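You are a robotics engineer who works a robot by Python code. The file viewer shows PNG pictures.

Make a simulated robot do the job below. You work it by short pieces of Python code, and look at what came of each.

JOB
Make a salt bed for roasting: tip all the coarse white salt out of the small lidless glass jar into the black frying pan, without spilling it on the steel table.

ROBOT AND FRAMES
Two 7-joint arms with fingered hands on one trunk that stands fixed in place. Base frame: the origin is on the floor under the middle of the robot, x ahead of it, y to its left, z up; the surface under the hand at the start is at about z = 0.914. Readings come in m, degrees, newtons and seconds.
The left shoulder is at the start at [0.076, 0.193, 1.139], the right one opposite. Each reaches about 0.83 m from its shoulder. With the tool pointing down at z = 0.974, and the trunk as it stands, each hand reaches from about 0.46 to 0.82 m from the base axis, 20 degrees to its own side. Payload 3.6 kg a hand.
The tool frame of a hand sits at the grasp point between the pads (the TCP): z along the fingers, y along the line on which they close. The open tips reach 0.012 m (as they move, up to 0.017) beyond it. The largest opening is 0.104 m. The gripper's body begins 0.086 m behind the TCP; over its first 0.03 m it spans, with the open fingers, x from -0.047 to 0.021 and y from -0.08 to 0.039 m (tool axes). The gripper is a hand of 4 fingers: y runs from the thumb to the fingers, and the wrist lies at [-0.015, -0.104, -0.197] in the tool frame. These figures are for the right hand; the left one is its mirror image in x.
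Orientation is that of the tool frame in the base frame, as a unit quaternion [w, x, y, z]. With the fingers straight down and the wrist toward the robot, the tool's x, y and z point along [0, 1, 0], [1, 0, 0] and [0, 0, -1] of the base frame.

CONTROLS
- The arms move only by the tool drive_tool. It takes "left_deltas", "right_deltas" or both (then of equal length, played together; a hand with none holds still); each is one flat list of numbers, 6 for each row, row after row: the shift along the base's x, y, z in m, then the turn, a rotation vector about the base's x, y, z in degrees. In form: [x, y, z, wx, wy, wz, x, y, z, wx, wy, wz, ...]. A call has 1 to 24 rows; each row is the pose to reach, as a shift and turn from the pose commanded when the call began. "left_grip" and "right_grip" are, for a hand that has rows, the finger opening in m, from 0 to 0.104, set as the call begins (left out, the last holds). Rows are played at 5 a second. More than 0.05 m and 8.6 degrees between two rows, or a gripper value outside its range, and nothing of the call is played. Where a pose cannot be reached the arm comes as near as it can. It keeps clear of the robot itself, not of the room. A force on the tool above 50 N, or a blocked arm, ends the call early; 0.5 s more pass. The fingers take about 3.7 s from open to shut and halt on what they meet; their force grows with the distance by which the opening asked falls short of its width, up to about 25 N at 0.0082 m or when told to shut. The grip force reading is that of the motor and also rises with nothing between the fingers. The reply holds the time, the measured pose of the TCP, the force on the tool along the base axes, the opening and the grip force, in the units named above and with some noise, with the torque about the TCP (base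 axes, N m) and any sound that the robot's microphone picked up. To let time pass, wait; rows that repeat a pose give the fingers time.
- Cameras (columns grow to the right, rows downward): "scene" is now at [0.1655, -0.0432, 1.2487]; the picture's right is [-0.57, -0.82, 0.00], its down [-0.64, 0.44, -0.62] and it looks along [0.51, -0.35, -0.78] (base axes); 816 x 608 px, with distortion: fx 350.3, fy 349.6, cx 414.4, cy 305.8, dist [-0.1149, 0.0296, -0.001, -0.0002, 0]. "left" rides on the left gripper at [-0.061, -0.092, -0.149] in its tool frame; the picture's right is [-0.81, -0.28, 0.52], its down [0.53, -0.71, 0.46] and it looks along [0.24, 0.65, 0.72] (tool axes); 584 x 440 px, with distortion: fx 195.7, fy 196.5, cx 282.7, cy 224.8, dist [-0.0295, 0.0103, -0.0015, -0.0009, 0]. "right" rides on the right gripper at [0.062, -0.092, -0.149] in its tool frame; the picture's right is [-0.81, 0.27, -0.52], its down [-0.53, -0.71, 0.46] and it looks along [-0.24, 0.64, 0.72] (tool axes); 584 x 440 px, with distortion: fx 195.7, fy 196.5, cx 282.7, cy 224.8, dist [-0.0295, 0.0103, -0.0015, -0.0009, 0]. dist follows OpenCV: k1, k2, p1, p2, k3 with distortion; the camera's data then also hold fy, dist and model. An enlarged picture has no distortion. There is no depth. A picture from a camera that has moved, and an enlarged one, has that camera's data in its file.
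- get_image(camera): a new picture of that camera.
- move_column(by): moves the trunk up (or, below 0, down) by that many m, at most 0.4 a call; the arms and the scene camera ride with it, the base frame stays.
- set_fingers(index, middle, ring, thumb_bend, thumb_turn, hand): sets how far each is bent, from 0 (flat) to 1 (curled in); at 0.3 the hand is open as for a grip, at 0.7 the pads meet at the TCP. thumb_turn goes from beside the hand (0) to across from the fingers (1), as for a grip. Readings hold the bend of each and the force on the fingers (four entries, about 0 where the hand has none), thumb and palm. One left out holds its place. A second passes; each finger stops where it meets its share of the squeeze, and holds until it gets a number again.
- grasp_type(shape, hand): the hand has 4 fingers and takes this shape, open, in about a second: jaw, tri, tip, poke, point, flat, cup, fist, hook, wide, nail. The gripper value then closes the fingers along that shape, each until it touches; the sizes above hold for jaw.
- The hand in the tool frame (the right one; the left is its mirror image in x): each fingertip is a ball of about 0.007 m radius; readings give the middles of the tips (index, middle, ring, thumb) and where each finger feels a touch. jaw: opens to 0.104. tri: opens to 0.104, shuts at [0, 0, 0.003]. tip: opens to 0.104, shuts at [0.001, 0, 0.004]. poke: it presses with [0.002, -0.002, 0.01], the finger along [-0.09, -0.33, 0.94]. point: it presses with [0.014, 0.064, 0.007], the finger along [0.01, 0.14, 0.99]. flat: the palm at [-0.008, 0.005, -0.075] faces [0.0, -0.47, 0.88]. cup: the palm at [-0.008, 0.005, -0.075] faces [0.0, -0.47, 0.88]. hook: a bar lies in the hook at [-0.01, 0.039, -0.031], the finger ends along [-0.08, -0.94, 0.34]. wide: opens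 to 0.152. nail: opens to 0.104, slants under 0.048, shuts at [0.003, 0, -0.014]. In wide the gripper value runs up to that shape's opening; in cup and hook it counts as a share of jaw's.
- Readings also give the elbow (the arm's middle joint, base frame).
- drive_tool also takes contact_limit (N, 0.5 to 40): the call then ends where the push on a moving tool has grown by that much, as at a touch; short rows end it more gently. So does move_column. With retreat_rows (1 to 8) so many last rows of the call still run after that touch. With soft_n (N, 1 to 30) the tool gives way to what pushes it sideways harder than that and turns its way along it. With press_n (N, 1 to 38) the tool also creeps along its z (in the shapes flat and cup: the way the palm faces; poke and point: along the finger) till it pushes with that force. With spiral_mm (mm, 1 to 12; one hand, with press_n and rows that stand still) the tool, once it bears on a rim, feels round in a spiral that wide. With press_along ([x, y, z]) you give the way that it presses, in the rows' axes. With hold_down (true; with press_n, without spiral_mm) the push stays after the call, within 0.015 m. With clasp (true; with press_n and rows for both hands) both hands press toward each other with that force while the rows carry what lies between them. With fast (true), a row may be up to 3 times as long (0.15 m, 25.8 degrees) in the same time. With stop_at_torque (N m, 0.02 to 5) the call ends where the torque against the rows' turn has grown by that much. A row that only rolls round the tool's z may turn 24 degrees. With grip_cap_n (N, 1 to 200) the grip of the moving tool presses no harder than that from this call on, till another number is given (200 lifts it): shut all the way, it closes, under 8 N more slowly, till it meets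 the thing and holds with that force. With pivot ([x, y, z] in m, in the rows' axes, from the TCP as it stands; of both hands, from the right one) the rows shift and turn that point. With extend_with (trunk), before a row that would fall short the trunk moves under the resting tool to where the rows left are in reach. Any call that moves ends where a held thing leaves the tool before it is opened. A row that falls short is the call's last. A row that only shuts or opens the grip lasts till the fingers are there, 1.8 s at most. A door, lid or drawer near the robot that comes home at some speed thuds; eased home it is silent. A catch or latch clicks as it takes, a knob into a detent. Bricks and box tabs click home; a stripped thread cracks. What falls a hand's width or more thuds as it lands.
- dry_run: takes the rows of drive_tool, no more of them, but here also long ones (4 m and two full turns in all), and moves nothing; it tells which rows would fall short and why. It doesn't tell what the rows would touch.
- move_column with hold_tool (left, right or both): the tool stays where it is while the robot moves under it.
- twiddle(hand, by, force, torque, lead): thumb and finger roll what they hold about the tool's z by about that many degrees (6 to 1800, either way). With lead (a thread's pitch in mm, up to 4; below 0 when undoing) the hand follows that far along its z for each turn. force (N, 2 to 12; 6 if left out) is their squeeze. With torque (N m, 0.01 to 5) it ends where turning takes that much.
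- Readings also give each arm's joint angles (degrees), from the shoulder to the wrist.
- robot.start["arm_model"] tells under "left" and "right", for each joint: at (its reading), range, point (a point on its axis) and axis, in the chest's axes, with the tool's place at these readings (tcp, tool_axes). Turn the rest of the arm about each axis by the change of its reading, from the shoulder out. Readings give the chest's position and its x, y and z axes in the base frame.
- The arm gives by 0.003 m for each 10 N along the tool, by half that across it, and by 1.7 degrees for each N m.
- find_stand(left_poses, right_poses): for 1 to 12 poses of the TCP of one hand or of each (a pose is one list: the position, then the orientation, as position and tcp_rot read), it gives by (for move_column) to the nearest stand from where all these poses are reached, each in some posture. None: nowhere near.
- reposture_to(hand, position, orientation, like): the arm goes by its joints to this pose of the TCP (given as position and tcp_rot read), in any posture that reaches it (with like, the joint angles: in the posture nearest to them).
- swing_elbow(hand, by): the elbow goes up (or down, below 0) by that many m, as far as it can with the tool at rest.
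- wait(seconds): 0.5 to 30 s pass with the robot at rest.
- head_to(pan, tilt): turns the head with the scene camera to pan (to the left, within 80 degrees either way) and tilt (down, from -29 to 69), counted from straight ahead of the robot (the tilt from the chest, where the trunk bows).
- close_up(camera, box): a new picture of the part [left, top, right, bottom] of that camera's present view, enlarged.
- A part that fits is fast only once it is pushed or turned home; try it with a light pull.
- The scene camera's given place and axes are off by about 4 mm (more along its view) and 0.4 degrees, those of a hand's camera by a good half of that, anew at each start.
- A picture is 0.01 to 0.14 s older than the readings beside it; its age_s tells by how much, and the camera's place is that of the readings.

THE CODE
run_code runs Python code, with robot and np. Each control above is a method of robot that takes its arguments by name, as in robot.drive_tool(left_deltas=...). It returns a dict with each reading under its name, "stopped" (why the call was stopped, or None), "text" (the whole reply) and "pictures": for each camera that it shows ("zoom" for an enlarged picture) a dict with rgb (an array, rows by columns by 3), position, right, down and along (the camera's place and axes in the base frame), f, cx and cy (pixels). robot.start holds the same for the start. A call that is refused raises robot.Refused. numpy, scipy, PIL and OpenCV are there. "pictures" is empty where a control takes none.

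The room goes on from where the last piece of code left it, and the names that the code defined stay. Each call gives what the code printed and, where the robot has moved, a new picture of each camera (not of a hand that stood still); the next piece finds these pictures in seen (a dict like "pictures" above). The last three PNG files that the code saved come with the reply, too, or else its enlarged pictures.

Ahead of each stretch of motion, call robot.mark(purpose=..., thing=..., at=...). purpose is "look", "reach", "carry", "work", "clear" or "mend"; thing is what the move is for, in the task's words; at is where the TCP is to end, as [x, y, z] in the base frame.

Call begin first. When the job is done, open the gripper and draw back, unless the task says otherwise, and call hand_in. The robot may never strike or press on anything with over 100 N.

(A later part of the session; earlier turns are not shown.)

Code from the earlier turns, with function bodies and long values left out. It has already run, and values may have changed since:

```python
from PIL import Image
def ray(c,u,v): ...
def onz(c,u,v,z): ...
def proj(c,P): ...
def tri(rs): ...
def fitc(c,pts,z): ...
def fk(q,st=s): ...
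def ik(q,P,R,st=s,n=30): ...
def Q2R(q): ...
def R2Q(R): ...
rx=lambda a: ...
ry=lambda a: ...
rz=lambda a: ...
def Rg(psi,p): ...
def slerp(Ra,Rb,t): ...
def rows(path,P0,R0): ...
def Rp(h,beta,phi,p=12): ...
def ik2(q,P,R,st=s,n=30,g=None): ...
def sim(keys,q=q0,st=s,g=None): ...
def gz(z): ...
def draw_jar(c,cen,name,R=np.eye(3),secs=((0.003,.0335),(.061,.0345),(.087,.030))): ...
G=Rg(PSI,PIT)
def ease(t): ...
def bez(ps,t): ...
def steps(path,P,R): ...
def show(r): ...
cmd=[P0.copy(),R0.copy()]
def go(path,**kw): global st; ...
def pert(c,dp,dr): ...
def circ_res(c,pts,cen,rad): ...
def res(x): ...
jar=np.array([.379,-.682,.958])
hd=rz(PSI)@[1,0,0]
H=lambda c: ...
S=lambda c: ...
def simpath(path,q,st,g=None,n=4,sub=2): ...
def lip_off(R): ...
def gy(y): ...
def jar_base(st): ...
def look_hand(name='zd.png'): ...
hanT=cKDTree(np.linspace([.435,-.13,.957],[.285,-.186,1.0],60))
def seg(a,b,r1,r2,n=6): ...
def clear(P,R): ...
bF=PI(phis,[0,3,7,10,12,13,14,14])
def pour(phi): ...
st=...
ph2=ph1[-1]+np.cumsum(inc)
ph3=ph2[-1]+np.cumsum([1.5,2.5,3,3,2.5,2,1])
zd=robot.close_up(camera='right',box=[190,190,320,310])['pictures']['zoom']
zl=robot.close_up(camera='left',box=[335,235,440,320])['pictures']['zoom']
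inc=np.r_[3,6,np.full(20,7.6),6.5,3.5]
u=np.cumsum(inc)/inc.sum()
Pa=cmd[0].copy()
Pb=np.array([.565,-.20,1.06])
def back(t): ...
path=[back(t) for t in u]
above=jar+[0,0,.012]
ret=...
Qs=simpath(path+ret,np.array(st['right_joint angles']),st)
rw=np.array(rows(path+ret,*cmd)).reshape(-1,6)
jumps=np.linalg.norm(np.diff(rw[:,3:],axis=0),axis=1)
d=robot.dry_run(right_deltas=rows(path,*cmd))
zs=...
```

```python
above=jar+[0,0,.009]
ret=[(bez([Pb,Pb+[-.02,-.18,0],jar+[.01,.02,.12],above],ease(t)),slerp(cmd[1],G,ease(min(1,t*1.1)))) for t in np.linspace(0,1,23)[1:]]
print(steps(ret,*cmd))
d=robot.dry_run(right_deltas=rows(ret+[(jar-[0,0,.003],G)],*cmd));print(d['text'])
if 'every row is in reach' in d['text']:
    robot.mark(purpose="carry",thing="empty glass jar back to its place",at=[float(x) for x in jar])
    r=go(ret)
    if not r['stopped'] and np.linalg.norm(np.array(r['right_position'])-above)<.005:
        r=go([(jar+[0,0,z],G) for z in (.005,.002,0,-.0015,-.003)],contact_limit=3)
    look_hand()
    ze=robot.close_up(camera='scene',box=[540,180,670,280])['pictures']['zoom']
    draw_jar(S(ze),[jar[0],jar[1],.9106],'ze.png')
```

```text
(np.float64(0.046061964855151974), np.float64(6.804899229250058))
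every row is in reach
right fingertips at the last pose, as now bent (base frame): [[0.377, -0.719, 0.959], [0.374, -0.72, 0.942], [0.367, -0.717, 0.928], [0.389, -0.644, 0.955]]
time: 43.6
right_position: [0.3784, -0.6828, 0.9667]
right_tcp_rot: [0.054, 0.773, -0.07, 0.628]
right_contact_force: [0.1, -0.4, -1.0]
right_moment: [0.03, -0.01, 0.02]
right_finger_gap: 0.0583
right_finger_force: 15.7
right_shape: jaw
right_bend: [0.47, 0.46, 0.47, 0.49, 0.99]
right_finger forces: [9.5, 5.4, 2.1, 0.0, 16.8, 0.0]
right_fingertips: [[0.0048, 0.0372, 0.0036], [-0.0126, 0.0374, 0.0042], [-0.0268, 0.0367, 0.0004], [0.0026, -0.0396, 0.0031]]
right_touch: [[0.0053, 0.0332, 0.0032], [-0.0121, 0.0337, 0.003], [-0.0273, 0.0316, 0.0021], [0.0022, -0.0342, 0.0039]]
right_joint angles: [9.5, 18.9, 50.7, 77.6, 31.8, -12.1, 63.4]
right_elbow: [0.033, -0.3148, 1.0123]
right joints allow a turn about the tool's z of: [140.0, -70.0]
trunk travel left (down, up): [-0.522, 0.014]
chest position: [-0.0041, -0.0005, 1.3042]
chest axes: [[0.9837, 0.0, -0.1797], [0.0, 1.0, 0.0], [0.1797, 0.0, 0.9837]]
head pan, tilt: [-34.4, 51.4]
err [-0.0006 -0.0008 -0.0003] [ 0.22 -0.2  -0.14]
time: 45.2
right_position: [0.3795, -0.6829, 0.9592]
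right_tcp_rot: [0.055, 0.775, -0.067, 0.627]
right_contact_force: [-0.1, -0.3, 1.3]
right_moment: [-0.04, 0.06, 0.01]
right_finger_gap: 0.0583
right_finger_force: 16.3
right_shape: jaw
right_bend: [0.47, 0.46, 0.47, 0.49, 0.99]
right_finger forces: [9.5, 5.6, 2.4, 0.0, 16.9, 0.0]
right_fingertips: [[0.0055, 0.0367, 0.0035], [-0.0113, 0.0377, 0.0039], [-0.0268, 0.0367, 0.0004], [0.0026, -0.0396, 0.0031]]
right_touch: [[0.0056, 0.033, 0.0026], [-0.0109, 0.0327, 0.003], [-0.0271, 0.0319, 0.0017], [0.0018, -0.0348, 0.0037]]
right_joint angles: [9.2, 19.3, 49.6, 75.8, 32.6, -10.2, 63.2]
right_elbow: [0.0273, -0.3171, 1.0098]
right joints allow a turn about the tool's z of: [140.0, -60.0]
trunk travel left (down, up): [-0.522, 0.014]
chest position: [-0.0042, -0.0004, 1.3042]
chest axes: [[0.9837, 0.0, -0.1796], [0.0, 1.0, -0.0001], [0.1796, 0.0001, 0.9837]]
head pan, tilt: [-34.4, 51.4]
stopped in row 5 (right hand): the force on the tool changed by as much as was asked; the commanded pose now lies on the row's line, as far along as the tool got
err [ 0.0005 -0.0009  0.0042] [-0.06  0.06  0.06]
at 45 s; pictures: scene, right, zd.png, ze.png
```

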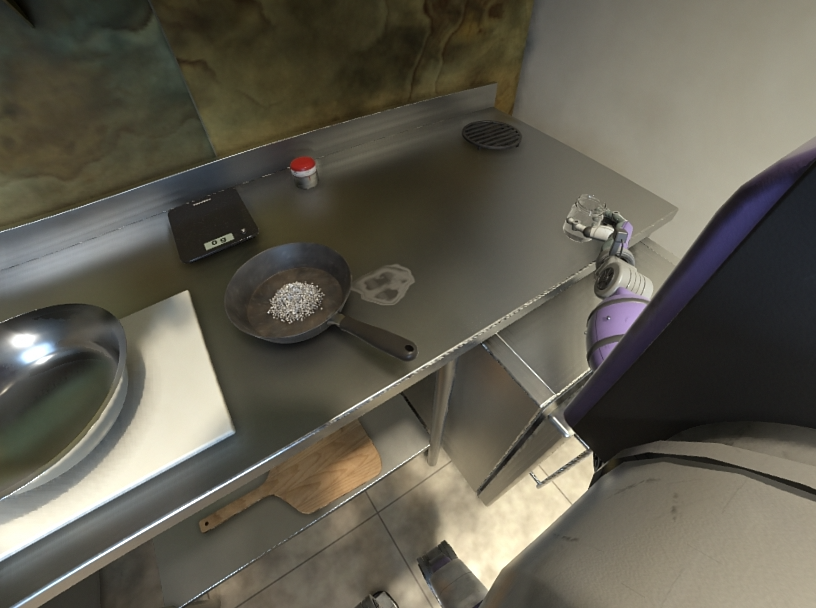

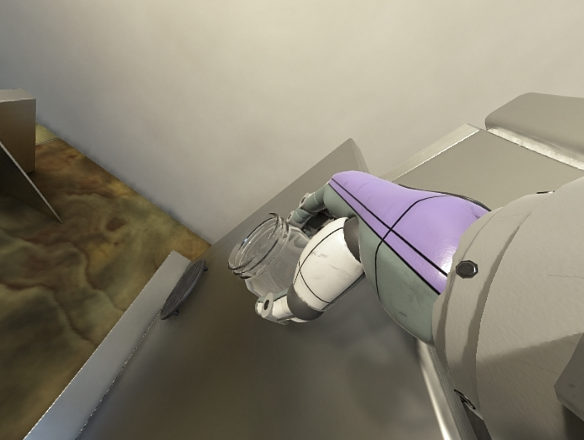

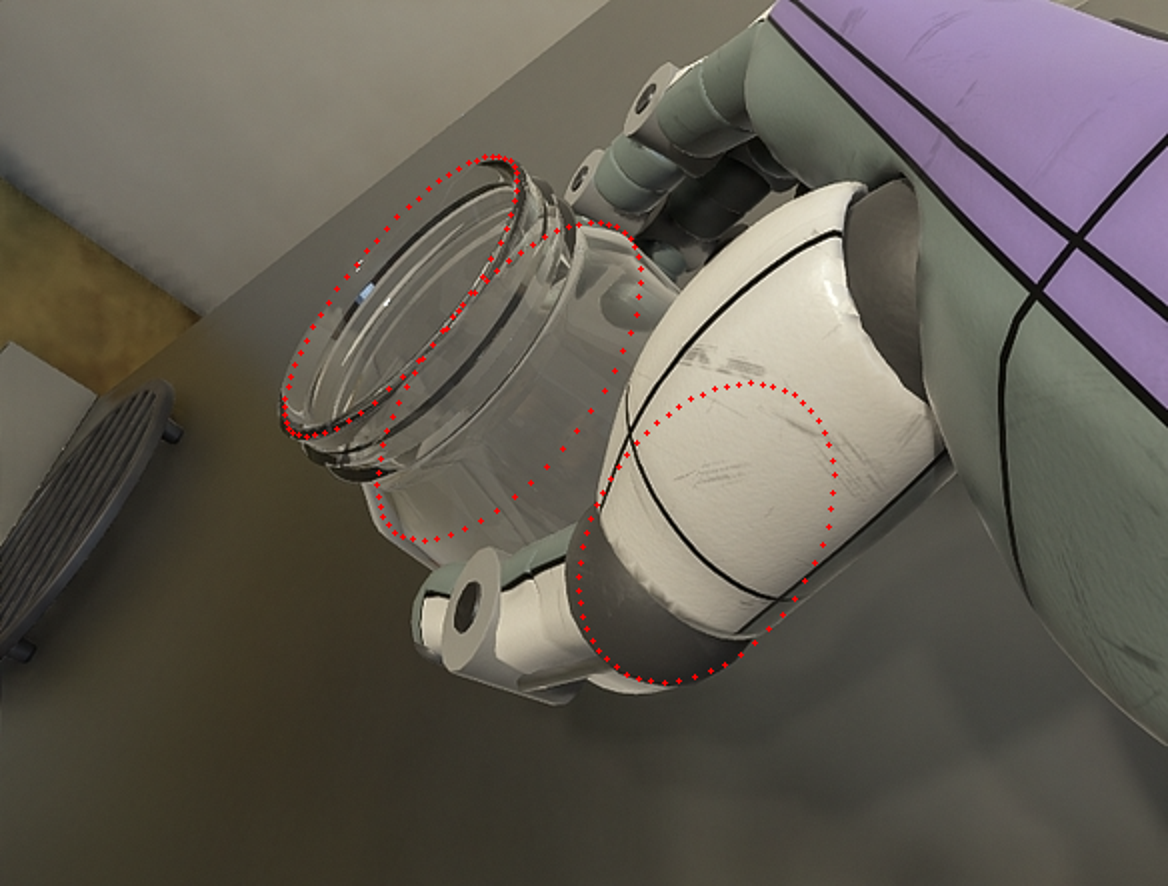

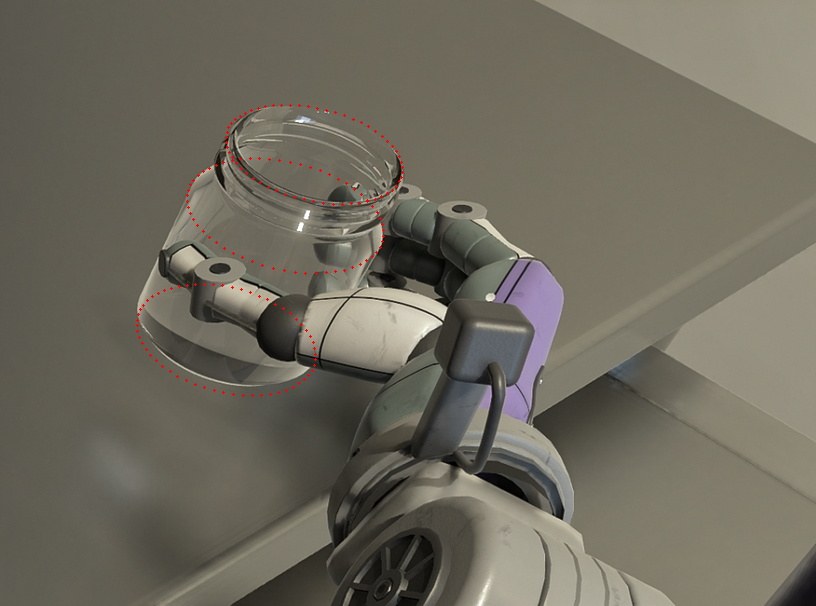

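```python
Pn,Rn=cmd[0].copy(),cmd[1].copy()
end=Pn-hd*.10+[0,0,.12]
out=[(bez([Pn,Pn-hd*.07+[0,0,.015],Pn-hd*.10+[0,0,.05],end],ease(t)),Rn) for t in np.linspace(0,1,11)[1:]]
d=robot.dry_run(right_deltas=rows(out,*cmd));print(d['text'],steps(out,*cmd))
print(fk(simpath(out,np.array(st['right_joint angles']),st)[-1],st)[2][3].round(3))
robot.mark(purpose="clear",thing="empty glass jar",at=[float(x) for x in end])
r=go([(Pn,Rn)],right_grip=0.104)
if r['right_finger_gap']>.095 and 'every row is in reach' in d['text']:
    r=go(out)
ze=robot.close_up(camera='scene',box=[530,170,660,270])['pictures']['zoom'];Image.fromarray(ze['rgb']).save('ze.png')
zs=robot.close_up(camera='scene',box=[170,190,460,410])['pictures']['zoom'];Image.fromarray(zs['rgb']).save('zs.png')
zt=robot.close_up(camera='scene',box=[330,130,660,370])['pictures']['zoom'];Image.fromarray(zt['rgb']).save('zt.png')
```

```text
every row is in reach
right fingertips at the last pose, as now bent (base frame): [[0.279, -0.702, 1.084], [0.275, -0.702, 1.067], [0.268, -0.7, 1.053], [0.291, -0.627, 1.08]] (np.float64(0.023823638003327898), np.float64(0.0))
[-0.046 -0.301  1.013]
time: 46.9
right_position: [0.3798, -0.6828, 0.9589]
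right_tcp_rot: [0.054, 0.774, -0.069, 0.627]
right_contact_force: [0.2, 0.5, -1.2]
right_mean force: [0.03, -0.35, 0.21]
right_moment: [-0.02, 0.01, 0.0]
right_finger_gap: 0.1021
right_finger_force: 0.0
right_shape: jaw
right_bend: [0.31, 0.3, 0.3, 0.3, 0.97]
right_finger forces: [0.0, 0.0, 0.0, 0.1, 0.1, 0.0]
right_fingertips: [[0.0058, 0.0583, 0.0025], [-0.0108, 0.0591, 0.004], [-0.0274, 0.0592, 0.002], [-0.0002, -0.0599, 0.0015]]
right_joint angles: [9.3, 19.3, 49.6, 75.8, 32.6, -10.2, 63.2]
right_elbow: [0.0273, -0.3171, 1.0098]
right joints allow a turn about the tool's z of: [140.0, -60.0]
trunk travel left (down, up): [-0.522, 0.014]
chest position: [-0.0041, -0.0005, 1.3042]
chest axes: [[0.9837, 0.0, -0.1796], [0.0, 1.0, 0.0], [0.1796, 0.0, 0.9837]]
head pan, tilt: [-34.4, 51.4]
err [ 0.0003  0.0001 -0.0003] [ 0.23 -0.09 -0.11]
time: 49.4
right_position: [0.2799, -0.6642, 1.0803]
right_tcp_rot: [0.054, 0.774, -0.069, 0.627]
right_contact_force: [1.0, -0.2, 0.1]
right_moment: [0.0, -0.02, -0.01]
right_finger_gap: 0.1021
right_finger_force: 0.0
right_shape: jaw
right_bend: [0.31, 0.3, 0.3, 0.3, 0.97]
right_finger forces: [0.1, 0.0, 0.1, 0.0, 0.0, 0.1]
right_fingertips: [[0.0065, 0.058, 0.0033], [-0.0108, 0.0591, 0.004], [-0.0274, 0.0592, 0.002], [-0.0002, -0.0599, 0.0015]]
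right_joint angles: [-3.6, 14.8, 64.5, 108.7, 33.4, -34.9, 71.3]
right_elbow: [-0.0441, -0.2983, 1.0098]
right joints allow a turn about the tool's z of: [140.0, -330.0]
trunk travel left (down, up): [-0.522, 0.014]
chest position: [-0.0041, -0.0005, 1.3042]
chest axes: [[0.9837, 0.0, -0.1797], [0.0, 1.0, 0.0], [0.1797, 0.0, 0.9837]]
head pan, tilt: [-34.4, 51.4]
err [-0.0011  0.0013  0.0011] [ 0.23 -0.09 -0.11]
at 49 s; pictures: scene, right, ze.png, zs.png, zt.png
```

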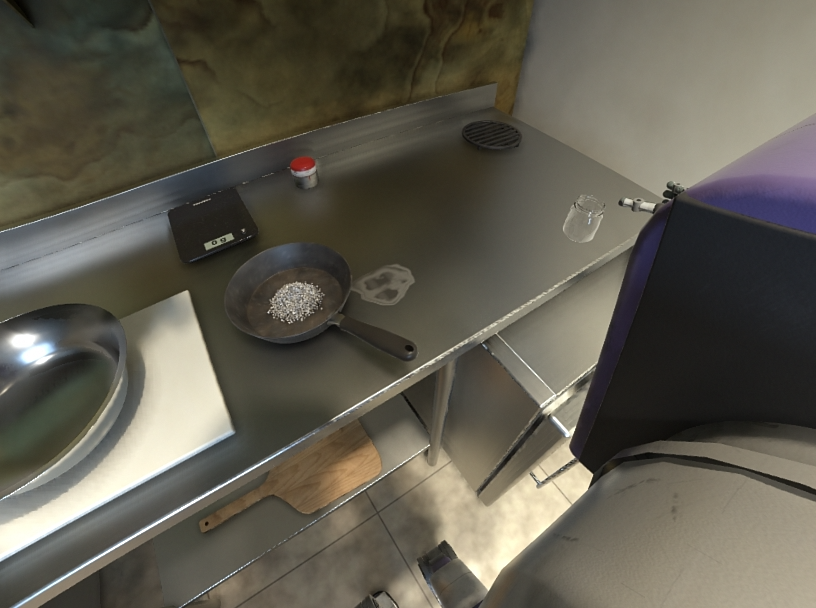

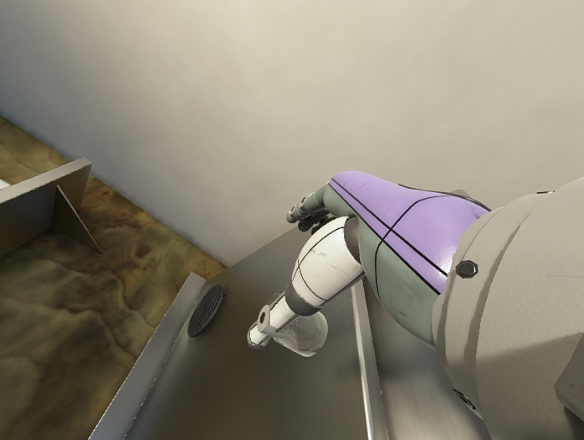

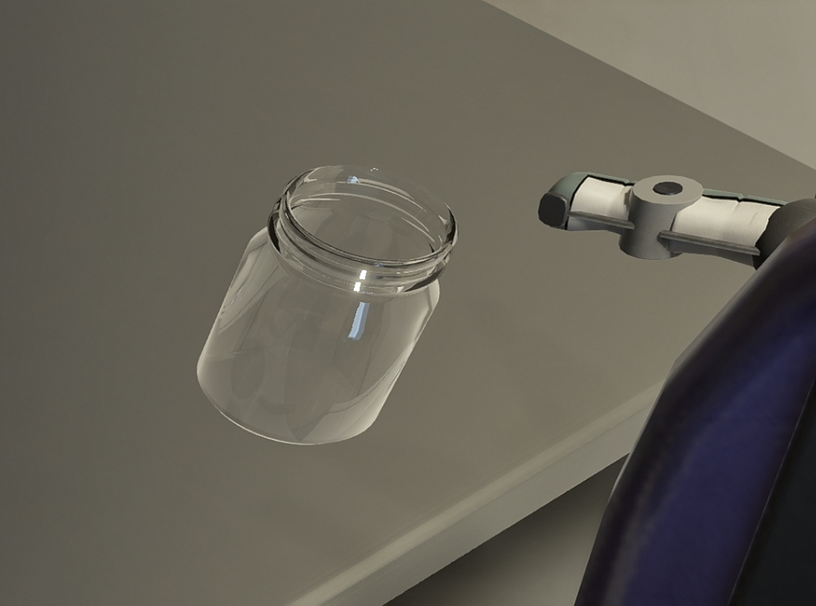

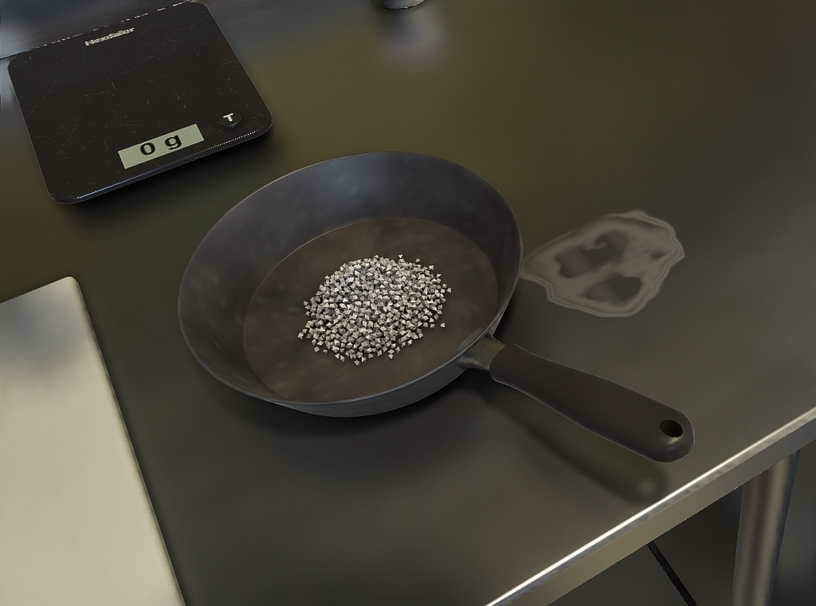

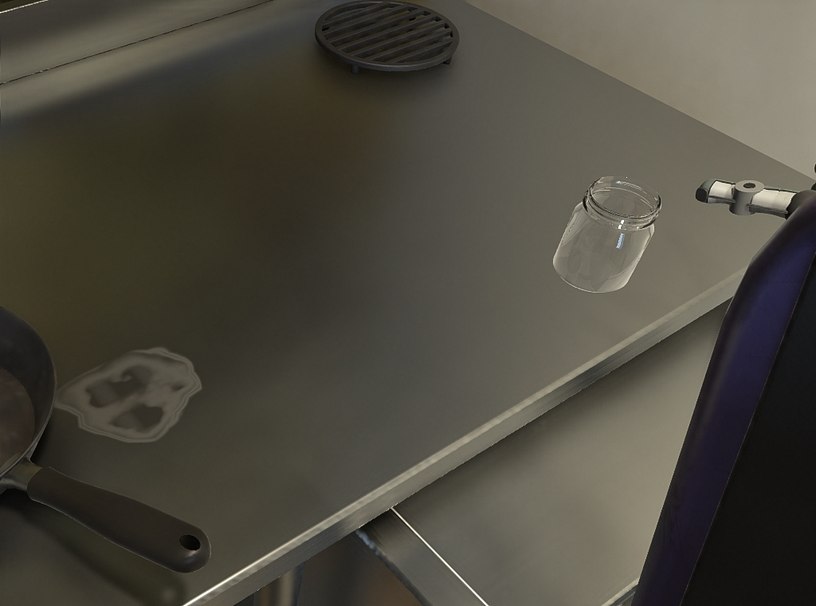

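Request:
hand_in()

```text
Handed in.
```

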